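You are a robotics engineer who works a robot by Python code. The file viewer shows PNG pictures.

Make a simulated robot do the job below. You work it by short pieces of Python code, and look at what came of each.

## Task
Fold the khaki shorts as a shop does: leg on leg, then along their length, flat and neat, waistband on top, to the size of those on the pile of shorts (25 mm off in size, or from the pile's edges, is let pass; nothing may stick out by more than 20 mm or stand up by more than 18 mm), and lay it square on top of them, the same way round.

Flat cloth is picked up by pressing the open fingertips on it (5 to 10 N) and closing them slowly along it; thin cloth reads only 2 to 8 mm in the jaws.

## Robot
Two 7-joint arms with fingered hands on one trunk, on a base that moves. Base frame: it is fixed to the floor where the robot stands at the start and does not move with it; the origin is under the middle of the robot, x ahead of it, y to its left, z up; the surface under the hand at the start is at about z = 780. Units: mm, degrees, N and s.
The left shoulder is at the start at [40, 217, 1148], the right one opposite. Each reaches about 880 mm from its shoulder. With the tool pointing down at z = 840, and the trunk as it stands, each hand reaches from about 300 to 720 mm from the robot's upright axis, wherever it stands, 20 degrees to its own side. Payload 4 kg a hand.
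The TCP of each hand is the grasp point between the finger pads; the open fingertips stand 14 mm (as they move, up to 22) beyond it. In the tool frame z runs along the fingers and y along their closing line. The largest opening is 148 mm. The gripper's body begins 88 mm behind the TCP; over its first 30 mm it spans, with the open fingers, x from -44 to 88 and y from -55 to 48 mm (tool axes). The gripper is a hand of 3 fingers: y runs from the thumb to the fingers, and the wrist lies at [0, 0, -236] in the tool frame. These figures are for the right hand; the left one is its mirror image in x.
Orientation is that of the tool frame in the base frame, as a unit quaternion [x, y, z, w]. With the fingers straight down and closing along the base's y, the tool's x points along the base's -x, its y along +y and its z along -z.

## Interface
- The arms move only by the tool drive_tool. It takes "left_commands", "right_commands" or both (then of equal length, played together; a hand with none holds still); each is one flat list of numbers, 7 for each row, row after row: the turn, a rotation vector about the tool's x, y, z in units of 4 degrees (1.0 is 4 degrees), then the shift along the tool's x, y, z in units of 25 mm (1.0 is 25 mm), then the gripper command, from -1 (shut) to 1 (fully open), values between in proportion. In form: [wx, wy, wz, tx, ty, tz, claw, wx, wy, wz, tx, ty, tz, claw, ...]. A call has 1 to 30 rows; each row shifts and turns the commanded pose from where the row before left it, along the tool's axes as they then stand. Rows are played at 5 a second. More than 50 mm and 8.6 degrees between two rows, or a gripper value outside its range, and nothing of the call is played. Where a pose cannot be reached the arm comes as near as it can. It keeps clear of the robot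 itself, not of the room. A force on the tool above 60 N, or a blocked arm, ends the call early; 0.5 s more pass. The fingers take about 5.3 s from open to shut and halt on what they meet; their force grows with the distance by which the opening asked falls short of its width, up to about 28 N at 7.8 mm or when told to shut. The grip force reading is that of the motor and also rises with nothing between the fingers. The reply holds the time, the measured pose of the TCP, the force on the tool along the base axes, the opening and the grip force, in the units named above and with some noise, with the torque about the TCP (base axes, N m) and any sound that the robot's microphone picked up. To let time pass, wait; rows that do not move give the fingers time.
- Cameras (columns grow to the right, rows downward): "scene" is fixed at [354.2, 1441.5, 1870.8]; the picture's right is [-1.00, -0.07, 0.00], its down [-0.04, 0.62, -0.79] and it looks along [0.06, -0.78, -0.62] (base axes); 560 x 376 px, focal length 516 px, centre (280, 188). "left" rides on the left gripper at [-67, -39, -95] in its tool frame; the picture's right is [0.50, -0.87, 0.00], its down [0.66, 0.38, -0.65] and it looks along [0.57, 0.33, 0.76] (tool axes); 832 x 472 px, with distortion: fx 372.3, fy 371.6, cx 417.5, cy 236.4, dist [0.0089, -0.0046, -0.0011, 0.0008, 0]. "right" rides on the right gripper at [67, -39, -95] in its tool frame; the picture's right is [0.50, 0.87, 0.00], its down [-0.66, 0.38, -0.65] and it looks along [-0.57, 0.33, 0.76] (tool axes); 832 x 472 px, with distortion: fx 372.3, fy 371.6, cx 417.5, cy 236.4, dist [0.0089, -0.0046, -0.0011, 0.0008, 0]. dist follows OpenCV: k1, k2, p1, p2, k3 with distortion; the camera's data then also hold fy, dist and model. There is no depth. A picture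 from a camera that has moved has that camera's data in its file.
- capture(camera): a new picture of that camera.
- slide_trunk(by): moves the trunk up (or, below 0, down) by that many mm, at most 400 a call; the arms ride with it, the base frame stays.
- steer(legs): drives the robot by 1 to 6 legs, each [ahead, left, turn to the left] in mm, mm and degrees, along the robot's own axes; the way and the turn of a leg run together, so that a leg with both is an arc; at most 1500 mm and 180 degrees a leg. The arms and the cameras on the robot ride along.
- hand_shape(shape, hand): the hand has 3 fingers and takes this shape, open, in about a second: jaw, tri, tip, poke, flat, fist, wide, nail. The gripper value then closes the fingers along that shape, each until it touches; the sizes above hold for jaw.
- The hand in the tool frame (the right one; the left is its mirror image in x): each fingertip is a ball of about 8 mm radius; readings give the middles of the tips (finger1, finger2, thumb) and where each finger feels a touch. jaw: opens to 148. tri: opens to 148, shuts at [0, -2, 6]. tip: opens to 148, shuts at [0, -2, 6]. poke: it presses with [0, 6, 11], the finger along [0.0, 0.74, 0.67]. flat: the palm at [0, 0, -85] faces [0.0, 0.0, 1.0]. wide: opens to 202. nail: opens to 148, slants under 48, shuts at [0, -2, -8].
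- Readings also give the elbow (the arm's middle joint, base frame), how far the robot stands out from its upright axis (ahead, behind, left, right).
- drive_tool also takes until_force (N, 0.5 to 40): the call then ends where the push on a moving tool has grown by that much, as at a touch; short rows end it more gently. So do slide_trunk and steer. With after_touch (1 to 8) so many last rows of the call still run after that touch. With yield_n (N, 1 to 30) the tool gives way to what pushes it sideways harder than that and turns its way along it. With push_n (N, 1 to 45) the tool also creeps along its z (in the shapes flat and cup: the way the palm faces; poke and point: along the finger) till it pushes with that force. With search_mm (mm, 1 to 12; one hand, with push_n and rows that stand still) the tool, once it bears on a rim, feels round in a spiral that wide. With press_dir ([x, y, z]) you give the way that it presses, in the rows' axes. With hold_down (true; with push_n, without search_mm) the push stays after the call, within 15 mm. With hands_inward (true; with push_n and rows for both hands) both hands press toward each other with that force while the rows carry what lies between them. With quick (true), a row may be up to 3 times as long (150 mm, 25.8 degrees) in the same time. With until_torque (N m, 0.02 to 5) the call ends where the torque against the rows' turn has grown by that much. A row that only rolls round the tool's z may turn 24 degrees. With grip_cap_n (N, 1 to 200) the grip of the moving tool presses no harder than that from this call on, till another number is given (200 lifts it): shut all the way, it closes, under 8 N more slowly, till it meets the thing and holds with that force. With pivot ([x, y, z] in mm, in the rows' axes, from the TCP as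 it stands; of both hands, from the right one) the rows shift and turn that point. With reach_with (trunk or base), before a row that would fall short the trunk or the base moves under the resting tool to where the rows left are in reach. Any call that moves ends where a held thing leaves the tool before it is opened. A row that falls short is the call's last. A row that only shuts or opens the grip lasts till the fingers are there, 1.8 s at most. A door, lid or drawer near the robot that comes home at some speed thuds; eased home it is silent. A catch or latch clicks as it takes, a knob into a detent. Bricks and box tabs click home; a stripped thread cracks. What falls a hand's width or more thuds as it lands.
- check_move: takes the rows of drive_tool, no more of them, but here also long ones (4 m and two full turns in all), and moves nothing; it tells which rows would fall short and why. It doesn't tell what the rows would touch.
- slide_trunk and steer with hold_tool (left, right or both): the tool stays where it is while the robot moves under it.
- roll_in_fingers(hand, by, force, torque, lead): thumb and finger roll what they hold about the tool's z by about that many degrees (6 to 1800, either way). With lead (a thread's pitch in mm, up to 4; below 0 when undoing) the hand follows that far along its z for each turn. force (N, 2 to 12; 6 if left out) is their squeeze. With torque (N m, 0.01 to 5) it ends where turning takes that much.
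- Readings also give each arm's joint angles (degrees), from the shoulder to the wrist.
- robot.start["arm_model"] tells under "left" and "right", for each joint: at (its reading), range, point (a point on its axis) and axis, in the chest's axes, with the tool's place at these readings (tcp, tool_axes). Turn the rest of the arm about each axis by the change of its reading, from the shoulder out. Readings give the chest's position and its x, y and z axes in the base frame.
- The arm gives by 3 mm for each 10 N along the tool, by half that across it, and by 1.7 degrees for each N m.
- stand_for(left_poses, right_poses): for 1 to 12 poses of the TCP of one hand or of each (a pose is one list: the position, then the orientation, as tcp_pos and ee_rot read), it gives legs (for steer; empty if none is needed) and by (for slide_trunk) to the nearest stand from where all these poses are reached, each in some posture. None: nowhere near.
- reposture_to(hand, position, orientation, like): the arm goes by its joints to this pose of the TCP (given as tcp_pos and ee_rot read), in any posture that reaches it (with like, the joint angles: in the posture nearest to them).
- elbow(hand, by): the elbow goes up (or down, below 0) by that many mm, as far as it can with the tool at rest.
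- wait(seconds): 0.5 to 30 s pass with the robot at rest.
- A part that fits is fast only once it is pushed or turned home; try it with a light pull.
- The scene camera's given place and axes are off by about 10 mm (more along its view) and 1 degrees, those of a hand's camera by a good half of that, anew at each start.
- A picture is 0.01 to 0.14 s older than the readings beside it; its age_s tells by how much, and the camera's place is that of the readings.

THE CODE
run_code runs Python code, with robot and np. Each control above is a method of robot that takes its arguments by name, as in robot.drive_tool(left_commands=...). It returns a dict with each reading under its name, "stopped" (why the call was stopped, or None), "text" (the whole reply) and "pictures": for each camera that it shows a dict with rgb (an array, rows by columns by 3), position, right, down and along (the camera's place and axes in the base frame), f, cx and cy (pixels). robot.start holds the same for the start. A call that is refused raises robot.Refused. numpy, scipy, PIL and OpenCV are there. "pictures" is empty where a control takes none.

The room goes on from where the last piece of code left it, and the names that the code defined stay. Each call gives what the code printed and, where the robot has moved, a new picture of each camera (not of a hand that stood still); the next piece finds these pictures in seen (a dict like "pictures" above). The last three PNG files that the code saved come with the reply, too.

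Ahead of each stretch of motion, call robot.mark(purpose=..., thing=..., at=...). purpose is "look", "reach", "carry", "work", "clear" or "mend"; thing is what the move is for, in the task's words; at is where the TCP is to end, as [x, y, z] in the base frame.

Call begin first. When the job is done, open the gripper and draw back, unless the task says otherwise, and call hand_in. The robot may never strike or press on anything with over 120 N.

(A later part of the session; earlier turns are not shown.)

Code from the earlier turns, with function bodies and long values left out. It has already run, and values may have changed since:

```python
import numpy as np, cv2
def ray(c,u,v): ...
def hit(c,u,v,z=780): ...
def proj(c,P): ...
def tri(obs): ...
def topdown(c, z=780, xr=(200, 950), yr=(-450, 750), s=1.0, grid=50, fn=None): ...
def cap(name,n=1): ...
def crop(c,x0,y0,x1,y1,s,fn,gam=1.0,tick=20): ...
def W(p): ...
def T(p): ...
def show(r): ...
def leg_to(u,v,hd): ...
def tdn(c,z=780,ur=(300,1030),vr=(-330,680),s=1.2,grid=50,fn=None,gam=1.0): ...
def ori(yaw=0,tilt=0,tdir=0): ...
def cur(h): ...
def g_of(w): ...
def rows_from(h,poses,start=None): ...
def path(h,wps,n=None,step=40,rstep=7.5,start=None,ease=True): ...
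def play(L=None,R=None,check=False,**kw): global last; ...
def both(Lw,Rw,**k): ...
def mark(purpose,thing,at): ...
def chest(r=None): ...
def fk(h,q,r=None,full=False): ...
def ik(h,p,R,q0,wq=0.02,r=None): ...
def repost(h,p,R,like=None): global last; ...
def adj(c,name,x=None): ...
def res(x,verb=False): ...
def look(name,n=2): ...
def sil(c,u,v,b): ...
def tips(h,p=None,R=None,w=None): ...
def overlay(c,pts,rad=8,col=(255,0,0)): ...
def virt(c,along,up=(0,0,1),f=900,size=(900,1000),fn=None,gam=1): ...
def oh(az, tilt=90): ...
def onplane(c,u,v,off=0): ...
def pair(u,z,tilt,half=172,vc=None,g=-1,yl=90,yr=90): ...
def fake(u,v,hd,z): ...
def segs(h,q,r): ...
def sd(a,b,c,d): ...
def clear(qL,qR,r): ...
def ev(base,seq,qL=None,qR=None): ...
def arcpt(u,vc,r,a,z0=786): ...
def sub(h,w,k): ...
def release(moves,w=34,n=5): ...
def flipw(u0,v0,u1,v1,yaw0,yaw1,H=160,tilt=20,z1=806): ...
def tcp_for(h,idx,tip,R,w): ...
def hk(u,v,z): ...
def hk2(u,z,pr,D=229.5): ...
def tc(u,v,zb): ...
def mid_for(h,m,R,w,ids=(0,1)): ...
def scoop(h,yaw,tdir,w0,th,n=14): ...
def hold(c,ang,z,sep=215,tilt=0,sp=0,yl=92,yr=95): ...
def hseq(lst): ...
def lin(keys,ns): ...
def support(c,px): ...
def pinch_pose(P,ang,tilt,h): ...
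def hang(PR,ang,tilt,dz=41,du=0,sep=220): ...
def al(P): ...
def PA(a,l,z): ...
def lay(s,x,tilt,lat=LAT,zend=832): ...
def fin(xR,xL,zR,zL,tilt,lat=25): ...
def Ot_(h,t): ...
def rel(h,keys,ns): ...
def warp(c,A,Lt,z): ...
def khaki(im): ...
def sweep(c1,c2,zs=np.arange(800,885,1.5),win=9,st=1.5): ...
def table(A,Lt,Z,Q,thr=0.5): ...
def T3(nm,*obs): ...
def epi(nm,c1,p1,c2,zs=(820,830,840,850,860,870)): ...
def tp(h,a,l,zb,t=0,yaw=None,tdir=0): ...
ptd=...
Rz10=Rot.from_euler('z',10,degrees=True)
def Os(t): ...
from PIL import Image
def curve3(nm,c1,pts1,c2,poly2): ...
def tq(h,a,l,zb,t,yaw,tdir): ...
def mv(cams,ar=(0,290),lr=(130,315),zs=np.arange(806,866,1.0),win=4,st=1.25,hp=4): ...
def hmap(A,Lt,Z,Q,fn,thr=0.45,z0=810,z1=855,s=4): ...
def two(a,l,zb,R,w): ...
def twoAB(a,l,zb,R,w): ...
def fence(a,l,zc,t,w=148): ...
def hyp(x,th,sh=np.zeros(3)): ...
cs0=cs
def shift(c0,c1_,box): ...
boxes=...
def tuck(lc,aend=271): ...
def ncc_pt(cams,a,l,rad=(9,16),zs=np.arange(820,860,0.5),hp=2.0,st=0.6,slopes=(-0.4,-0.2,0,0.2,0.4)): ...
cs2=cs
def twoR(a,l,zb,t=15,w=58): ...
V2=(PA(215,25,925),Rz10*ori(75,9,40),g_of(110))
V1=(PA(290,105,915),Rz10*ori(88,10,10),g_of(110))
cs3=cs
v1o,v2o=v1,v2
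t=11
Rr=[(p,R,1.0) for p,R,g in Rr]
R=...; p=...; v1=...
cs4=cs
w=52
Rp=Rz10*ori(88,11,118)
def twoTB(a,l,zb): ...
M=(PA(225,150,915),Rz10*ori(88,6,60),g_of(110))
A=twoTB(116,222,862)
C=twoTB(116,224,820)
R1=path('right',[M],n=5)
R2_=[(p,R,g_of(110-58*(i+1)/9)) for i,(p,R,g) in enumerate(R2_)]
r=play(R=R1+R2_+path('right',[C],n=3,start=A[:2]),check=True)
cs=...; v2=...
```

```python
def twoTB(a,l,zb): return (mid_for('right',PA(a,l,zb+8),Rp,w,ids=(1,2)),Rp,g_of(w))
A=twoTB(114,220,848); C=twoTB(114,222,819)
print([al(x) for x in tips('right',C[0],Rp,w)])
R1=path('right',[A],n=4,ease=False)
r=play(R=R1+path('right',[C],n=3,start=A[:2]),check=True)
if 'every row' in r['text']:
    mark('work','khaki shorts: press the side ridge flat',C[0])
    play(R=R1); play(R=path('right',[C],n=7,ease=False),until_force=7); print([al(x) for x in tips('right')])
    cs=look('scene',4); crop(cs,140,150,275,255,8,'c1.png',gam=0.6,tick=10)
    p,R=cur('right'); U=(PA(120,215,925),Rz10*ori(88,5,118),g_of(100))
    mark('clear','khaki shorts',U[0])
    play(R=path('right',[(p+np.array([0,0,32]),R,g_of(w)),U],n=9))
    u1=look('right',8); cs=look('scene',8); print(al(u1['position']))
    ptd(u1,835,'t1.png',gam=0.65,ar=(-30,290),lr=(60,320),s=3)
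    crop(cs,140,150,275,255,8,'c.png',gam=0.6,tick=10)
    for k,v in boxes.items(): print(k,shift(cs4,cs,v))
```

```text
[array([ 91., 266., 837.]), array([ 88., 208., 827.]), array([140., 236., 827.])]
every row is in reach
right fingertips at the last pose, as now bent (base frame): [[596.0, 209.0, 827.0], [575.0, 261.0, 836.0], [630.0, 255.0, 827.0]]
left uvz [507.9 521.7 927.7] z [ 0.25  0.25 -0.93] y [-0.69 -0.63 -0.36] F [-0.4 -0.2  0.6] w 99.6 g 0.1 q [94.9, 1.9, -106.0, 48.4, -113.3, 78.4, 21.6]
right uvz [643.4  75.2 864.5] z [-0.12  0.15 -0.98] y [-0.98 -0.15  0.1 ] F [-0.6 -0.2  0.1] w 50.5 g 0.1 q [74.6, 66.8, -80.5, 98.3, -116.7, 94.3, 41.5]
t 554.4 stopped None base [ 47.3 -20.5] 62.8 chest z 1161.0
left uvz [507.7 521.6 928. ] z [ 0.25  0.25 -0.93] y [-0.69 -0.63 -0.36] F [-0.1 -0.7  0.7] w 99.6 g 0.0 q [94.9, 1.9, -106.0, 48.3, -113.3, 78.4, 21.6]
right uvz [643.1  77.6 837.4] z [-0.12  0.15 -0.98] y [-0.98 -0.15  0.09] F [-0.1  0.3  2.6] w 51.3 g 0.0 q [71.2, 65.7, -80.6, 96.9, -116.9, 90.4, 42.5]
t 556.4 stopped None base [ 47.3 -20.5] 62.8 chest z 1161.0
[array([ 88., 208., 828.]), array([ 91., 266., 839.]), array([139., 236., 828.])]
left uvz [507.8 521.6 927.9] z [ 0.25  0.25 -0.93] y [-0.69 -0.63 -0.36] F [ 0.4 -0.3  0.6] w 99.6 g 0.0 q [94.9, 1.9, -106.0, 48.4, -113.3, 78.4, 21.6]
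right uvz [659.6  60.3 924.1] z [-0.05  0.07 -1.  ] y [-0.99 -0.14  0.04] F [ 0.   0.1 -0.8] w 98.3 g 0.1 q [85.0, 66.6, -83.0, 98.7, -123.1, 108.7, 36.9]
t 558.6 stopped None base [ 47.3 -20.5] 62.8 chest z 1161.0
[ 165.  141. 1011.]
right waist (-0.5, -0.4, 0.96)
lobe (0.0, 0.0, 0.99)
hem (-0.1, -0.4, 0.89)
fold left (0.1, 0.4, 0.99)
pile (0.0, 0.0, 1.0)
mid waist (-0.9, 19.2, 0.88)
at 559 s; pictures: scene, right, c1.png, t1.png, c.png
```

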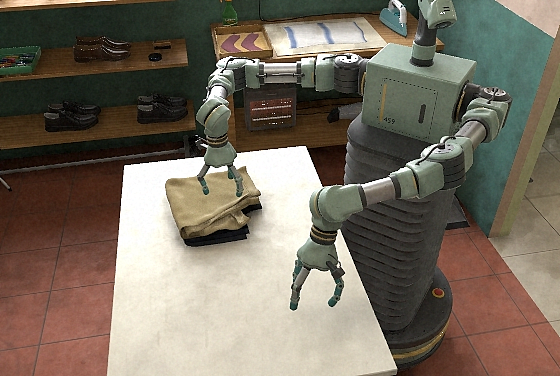

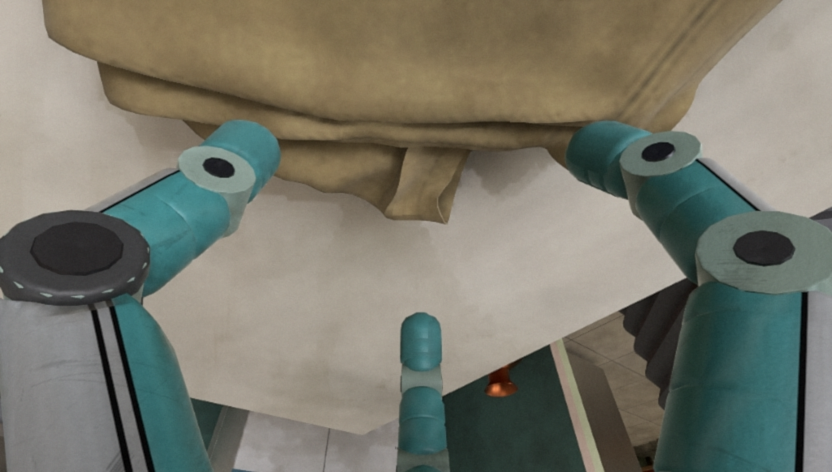

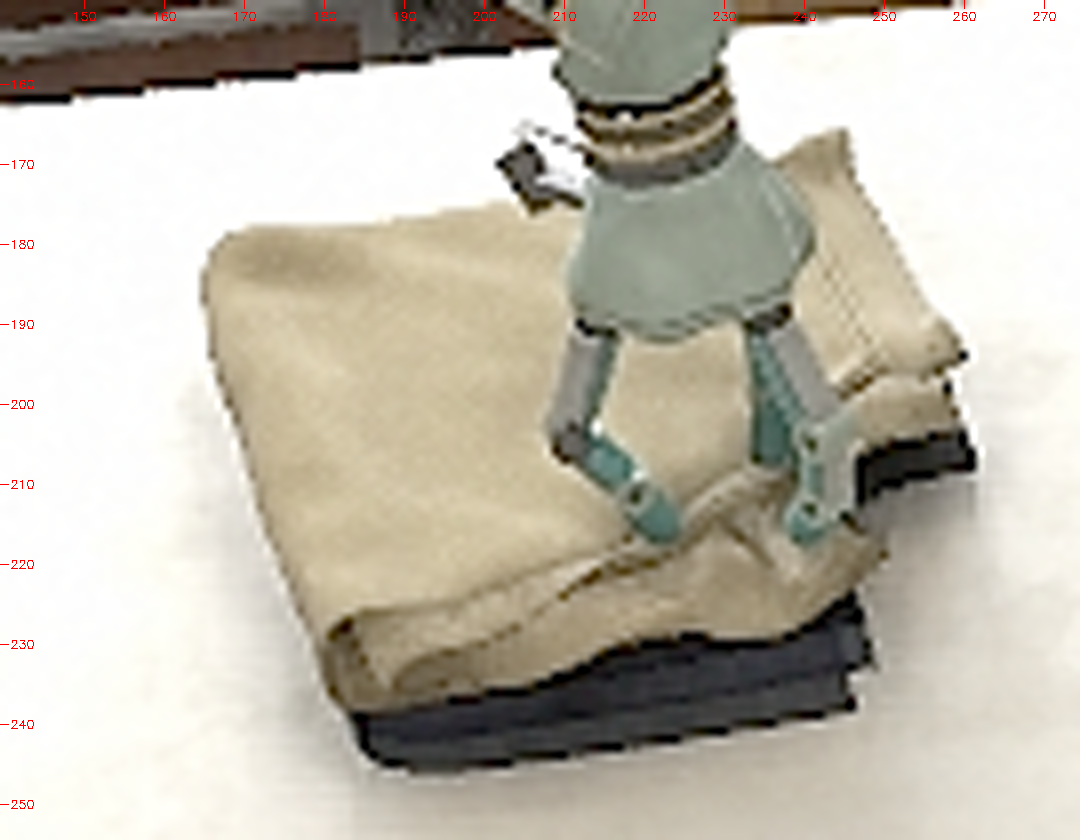

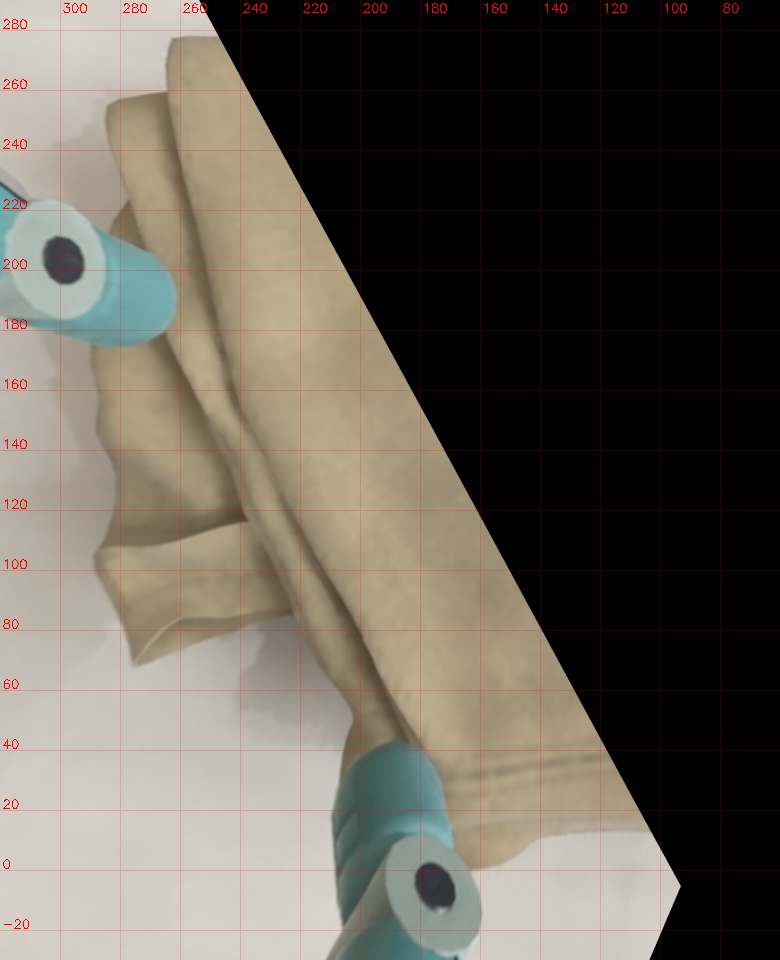

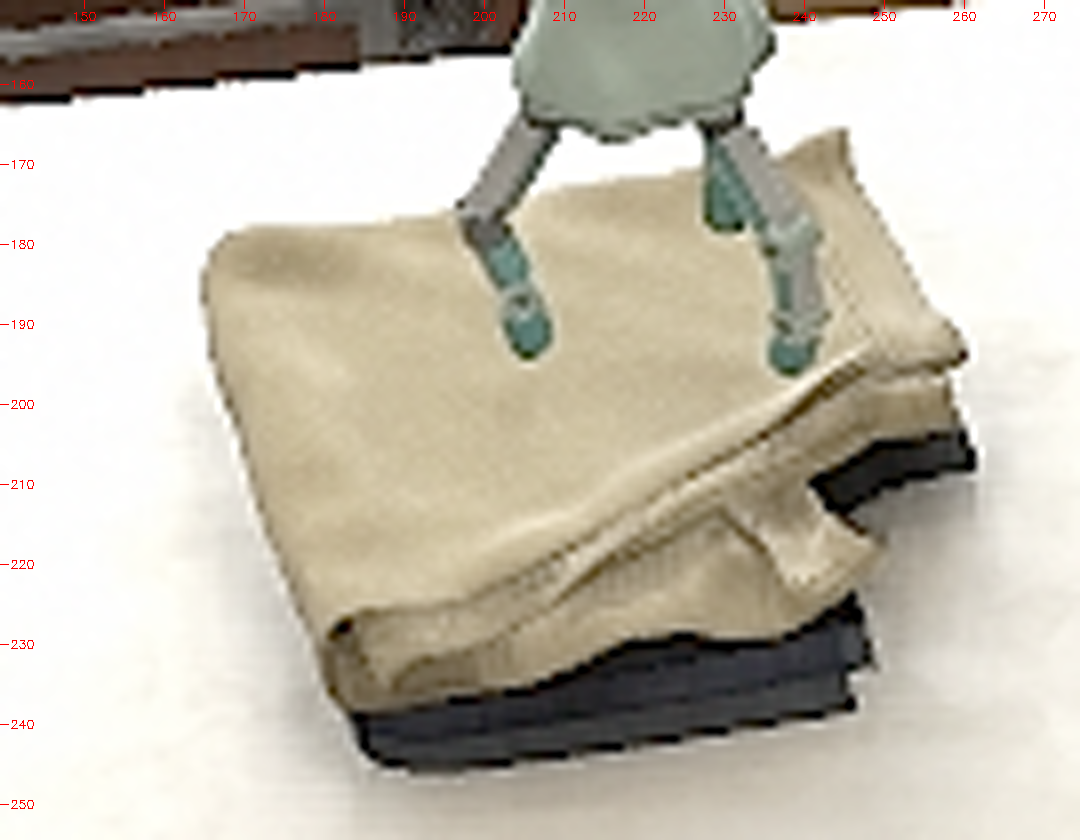

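```python
M=(PA(140,70,940),Rz10*ori(78,5,90),g_of(130)); E=(PA(160,-75,950),Rz10*ori(66,8,85),1.0)
R1=path('right',[M],n=6); R2_=path('right',[E],n=6,start=M[:2]); R2_=[(p,R,1.0) for p,R,g in R2_]
r=play(R=R1+R2_,check=True)
if 'every row' in r['text']:
    mark('clear','khaki shorts',E[0])
    play(R=R1); u2=look('right',8)
    play(R=R2_); u3=look('right',8); cs=look('scene',8)
    print(al(u2['position']),al(u3['position']))
    print('ridge u1/u2:',[(a,l,*np.round(ncc_pt([u1,u2],a,l,rad=(10,7)),2)) for a,l in [(55,178),(75,190),(100,203),(120,214),(140,226),(165,235),(190,242),(150,185),(100,150)]])
    ptd(u2,828,'t1.png',gam=0.7); ptd(u3,828,'t2.png',gam=0.7)
    hmap(*mv([u1,u2,u3],ar=(-15,295),lr=(-10,315),win=5,hp=2.5),'h.png',s=4,thr=0.33)
```

```text
every row is in reach
right fingertips at the last pose, as now bent (base frame): [[753.0, -67.0, 939.0], [751.0, 31.0, 952.0], [839.0, -16.0, 942.0]]
left uvz [507.7 521.7 927.8] z [ 0.25  0.25 -0.93] y [-0.69 -0.63 -0.36] F [-0.1 -0.5  0.6] w 99.6 g 0.1 q [94.8, 1.9, -105.9, 48.1, -113.2, 78.3, 21.4]
right uvz [704.9 -80.1 940.8] z [-0.02  0.09 -1.  ] y [-1.    0.03  0.02] F [-0.6 -0.  -0.3] w 127.2 g 0.1 q [85.1, 84.6, -81.3, 97.7, -121.9, 109.1, 27.9]
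t 560.2 stopped None base [ 47.3 -20.5] 62.8 chest z 1161.0
left uvz [507.7 521.7 927.7] z [ 0.25  0.25 -0.93] y [-0.69 -0.63 -0.36] F [ 0.  -0.7  0.4] w 99.6 g 0.1 q [94.8, 1.9, -105.9, 48.0, -113.2, 78.3, 21.3]
right uvz [ 749.6 -218.8  949.8] z [-0.01  0.14 -0.99] y [-0.97  0.24  0.04] F [-0.8  0.9  0. ] w 147.4 g 0.0 q [82.6, 95.4, -78.8, 82.0, -118.3, 109.0, 13.7]
t 562.0 stopped None base [ 47.3 -20.5] 62.8 chest z 1161.0
[ 170.  -13. 1028.] [ 172. -166. 1032.]
ridge u1/u2: [(55, 178, np.float64(836.5), np.float64(0.8)), (75, 190, np.float64(836.5), np.float64(0.93)), (100, 203, np.float64(833.5), np.float64(0.88)), (120, 214, np.float64(834.0), np.float64(0.86)), (140, 226, np.float64(835.0), np.float64(0.88)), (165, 235, np.float64(833.5), np.float64(0.74)), (190, 242, np.float64(833.0), np.float64(0.78)), (150, 185, np.float64(827.5), np.float64(0.45)), (100, 150, np.float64(850.5), np.float64(0.5))]
at 562 s; pictures: scene, right, t1.png, t2.png, h.png
```

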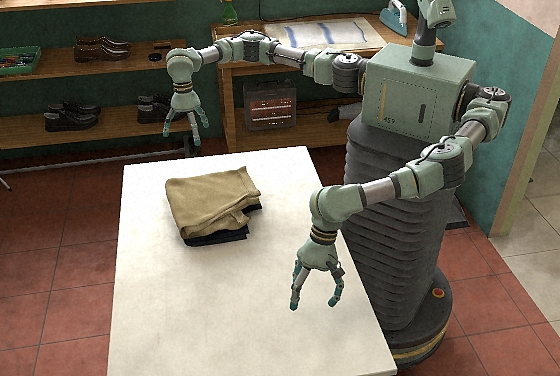

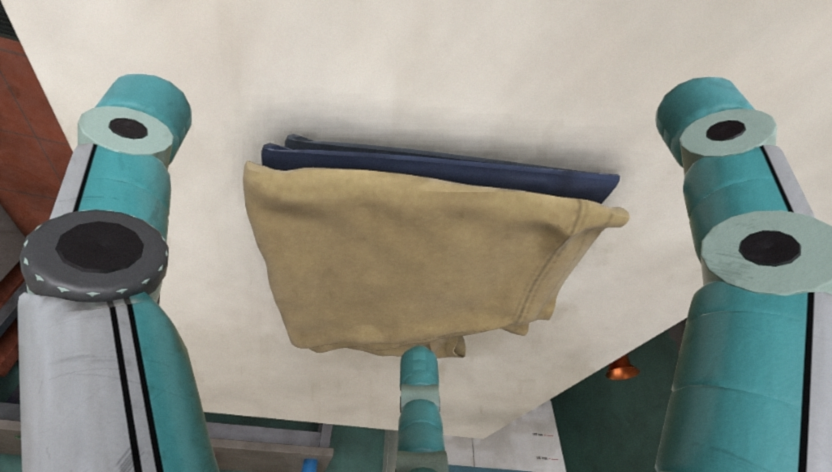

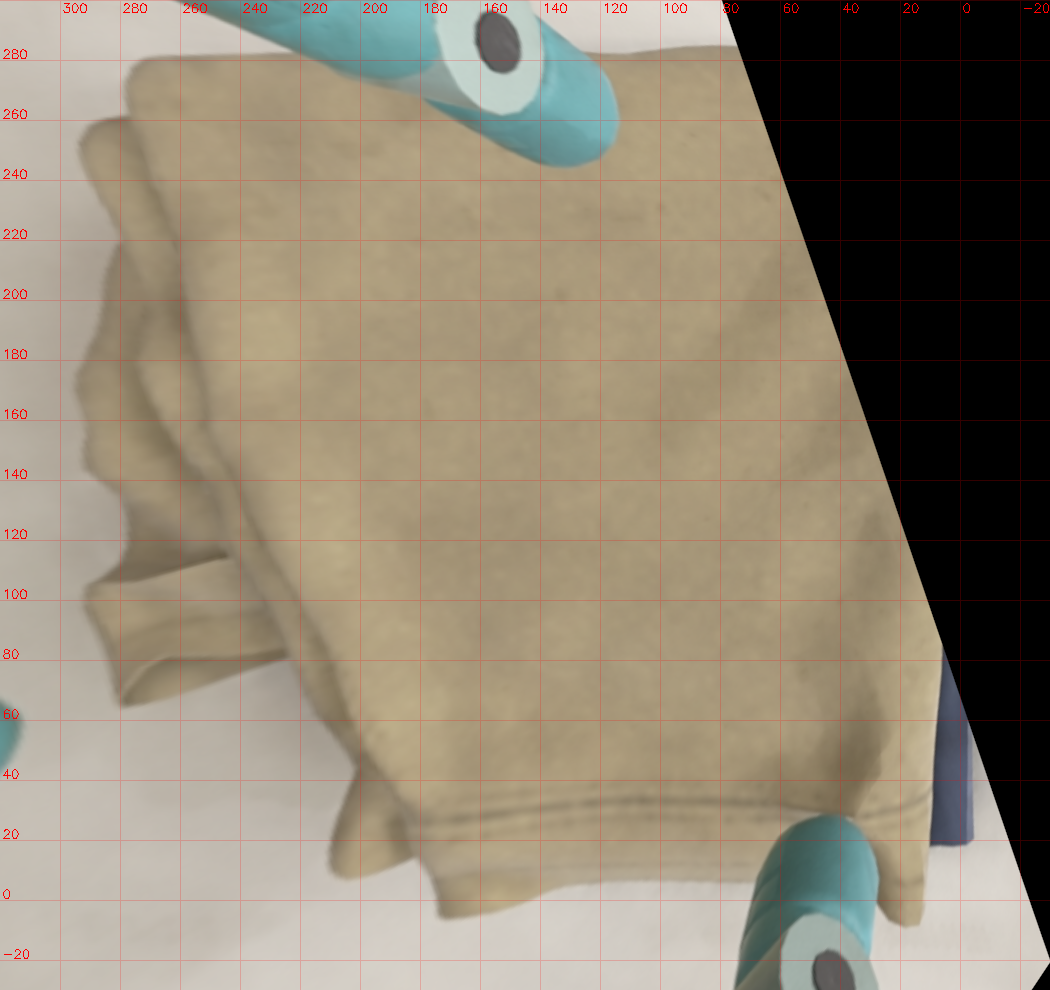

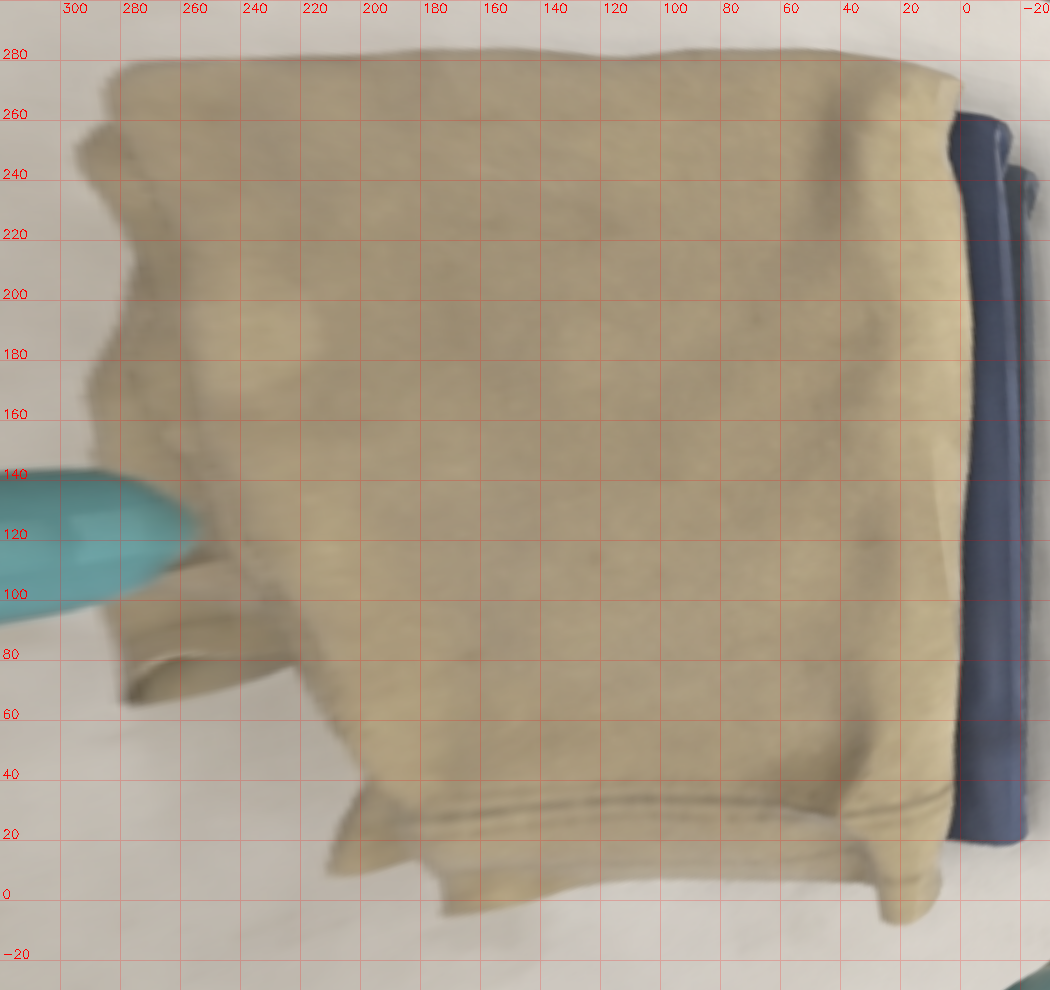

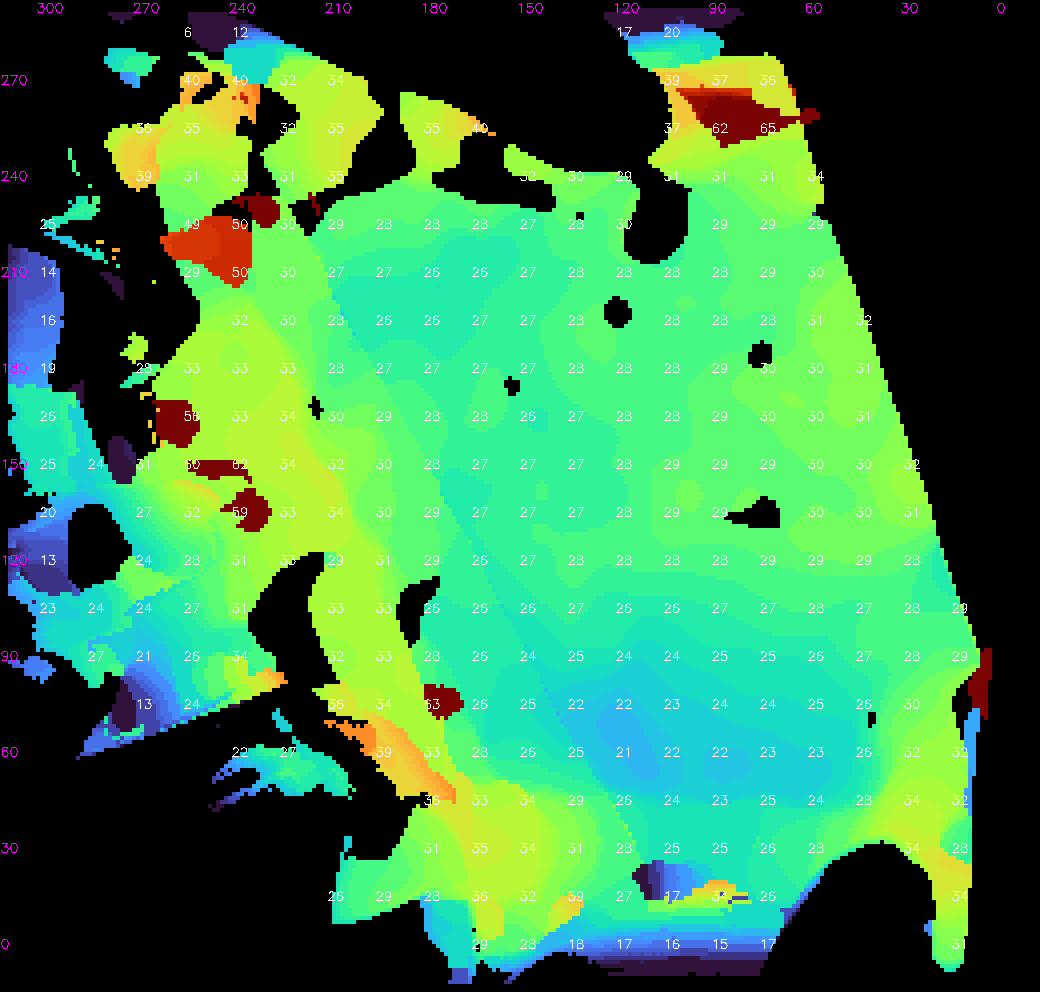

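```python
for a in (268,258,245,230):
    print(a,' '.join('%d:%.0f(%.2f)'%(l,*ncc_pt([v1,u3],a,l,rad=(8,9))) for l in (110,80,60,45)))
T3('waist corner',(u2,*proj(u2,PA(-8,17,828))),(u3,*proj(u3,PA(-8,20,828))))
u4=look('right',6); cs=look('scene',8)
im=Image.fromarray((255*(np.clip(u4['rgb'],0,255)/255.)**0.65).astype(np.uint8)).crop((200,100,680,390)).rotate(180).resize((1440,870),Image.BICUBIC); im.save('r.png')
crop(cs,150,150,275,255,8,'c.png',gam=0.65,tick=10)
for z in (803,808): print('blue',al(hit(u4,262,152,z)),al(hit(u4,620,177,z)))
for k,v in boxes.items(): print(k,shift(cs4,cs,v))
```

```text
268 110:838(0.43) 80:830(0.38) 60:837(0.47) 45:834(0.40)
258 110:828(0.31) 80:836(0.32) 60:839(0.52) 45:834(0.67)
245 110:825(0.39) 80:821(0.35) 60:834(0.34) 45:832(0.53)
230 110:827(0.32) 80:820(0.31) 60:835(0.38) 45:832(0.38)
waist corner [ -5.  16. 832.] [0. 0.]
blue [272.  10. 803.] [  1.  -2. 803.]
blue [270.   6. 808.] [  4.  -6. 808.]
right waist (0.0, 0.0, 1.0)
lobe (0.0, 0.0, 0.99)
hem (-0.1, -0.4, 0.91)
fold left (0.1, 0.4, 0.99)
pile (0.0, 0.0, 1.0)
mid waist (0.0, 0.0, 1.0)
at 562 s; pictures: r.png, c.png
```

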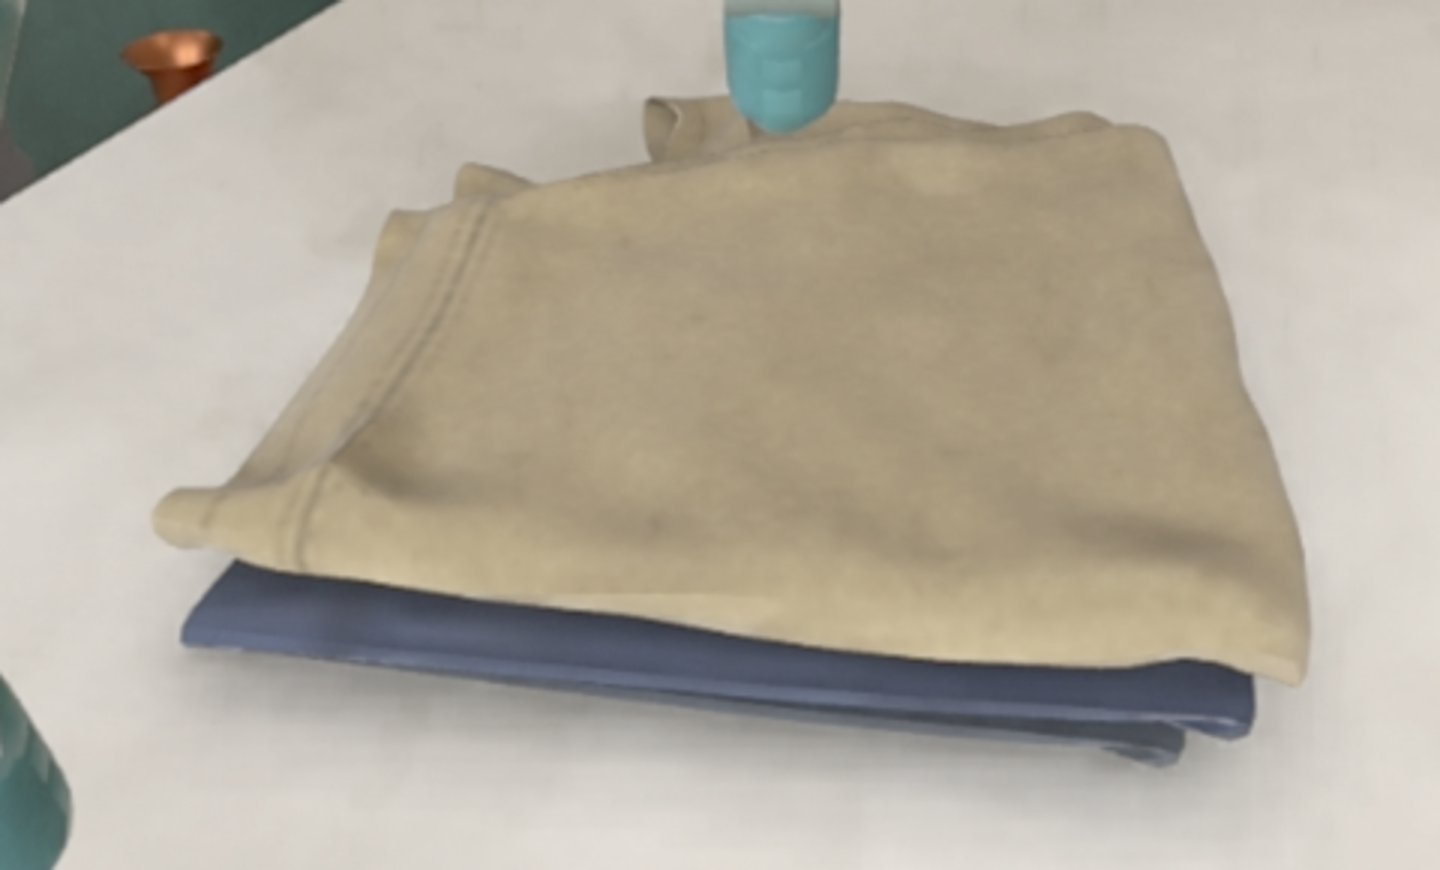

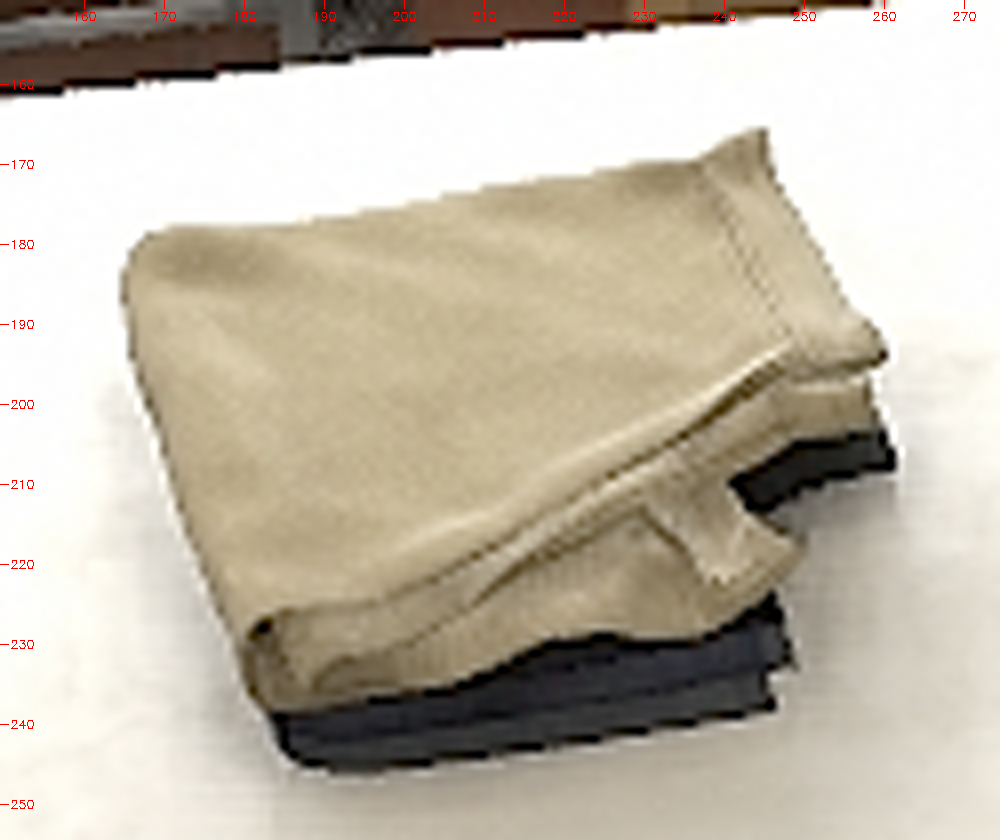

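```python
def sky(c,x):
    im=np.asarray(c['rgb'],np.float32); col=(im[168:190,x-1:x+2,2]/im[168:190,x-1:x+2,0]).mean(1); hi=col[:3].mean(); lo=col[-5:].mean()
    return 168+np.clip((col-lo)/(hi-lo),0,1)[:15].sum()
for nm,c in [('838',cs0),('842.5',cs2),('now',cs)]: print(nm,[round(float(sky(c,x)),2) for x in (169,172,175,180,186)])
print([(a,l,ncc_pt([v1,u3],a,l,rad=(6,5))) for a,l in [(255,32),(245,28),(235,22)]])
```

```text
838 [179.63, 179.21, 178.95, 178.34, 177.65]
842.5 [178.79, 178.08, 178.14, 178.32, 177.81]
now [178.85, 178.17, 178.16, 178.3, 177.85]
[(255, 32, (np.float64(837.0), np.float32(0.44504157))), (245, 28, (np.float64(837.5), np.float32(0.7398908))), (235, 22, (np.float64(838.5), np.float32(0.6057729)))]
at 562 s; pictures: none, as the robot has not moved
```

Request:
hand_in()

```text
Handed in.
```

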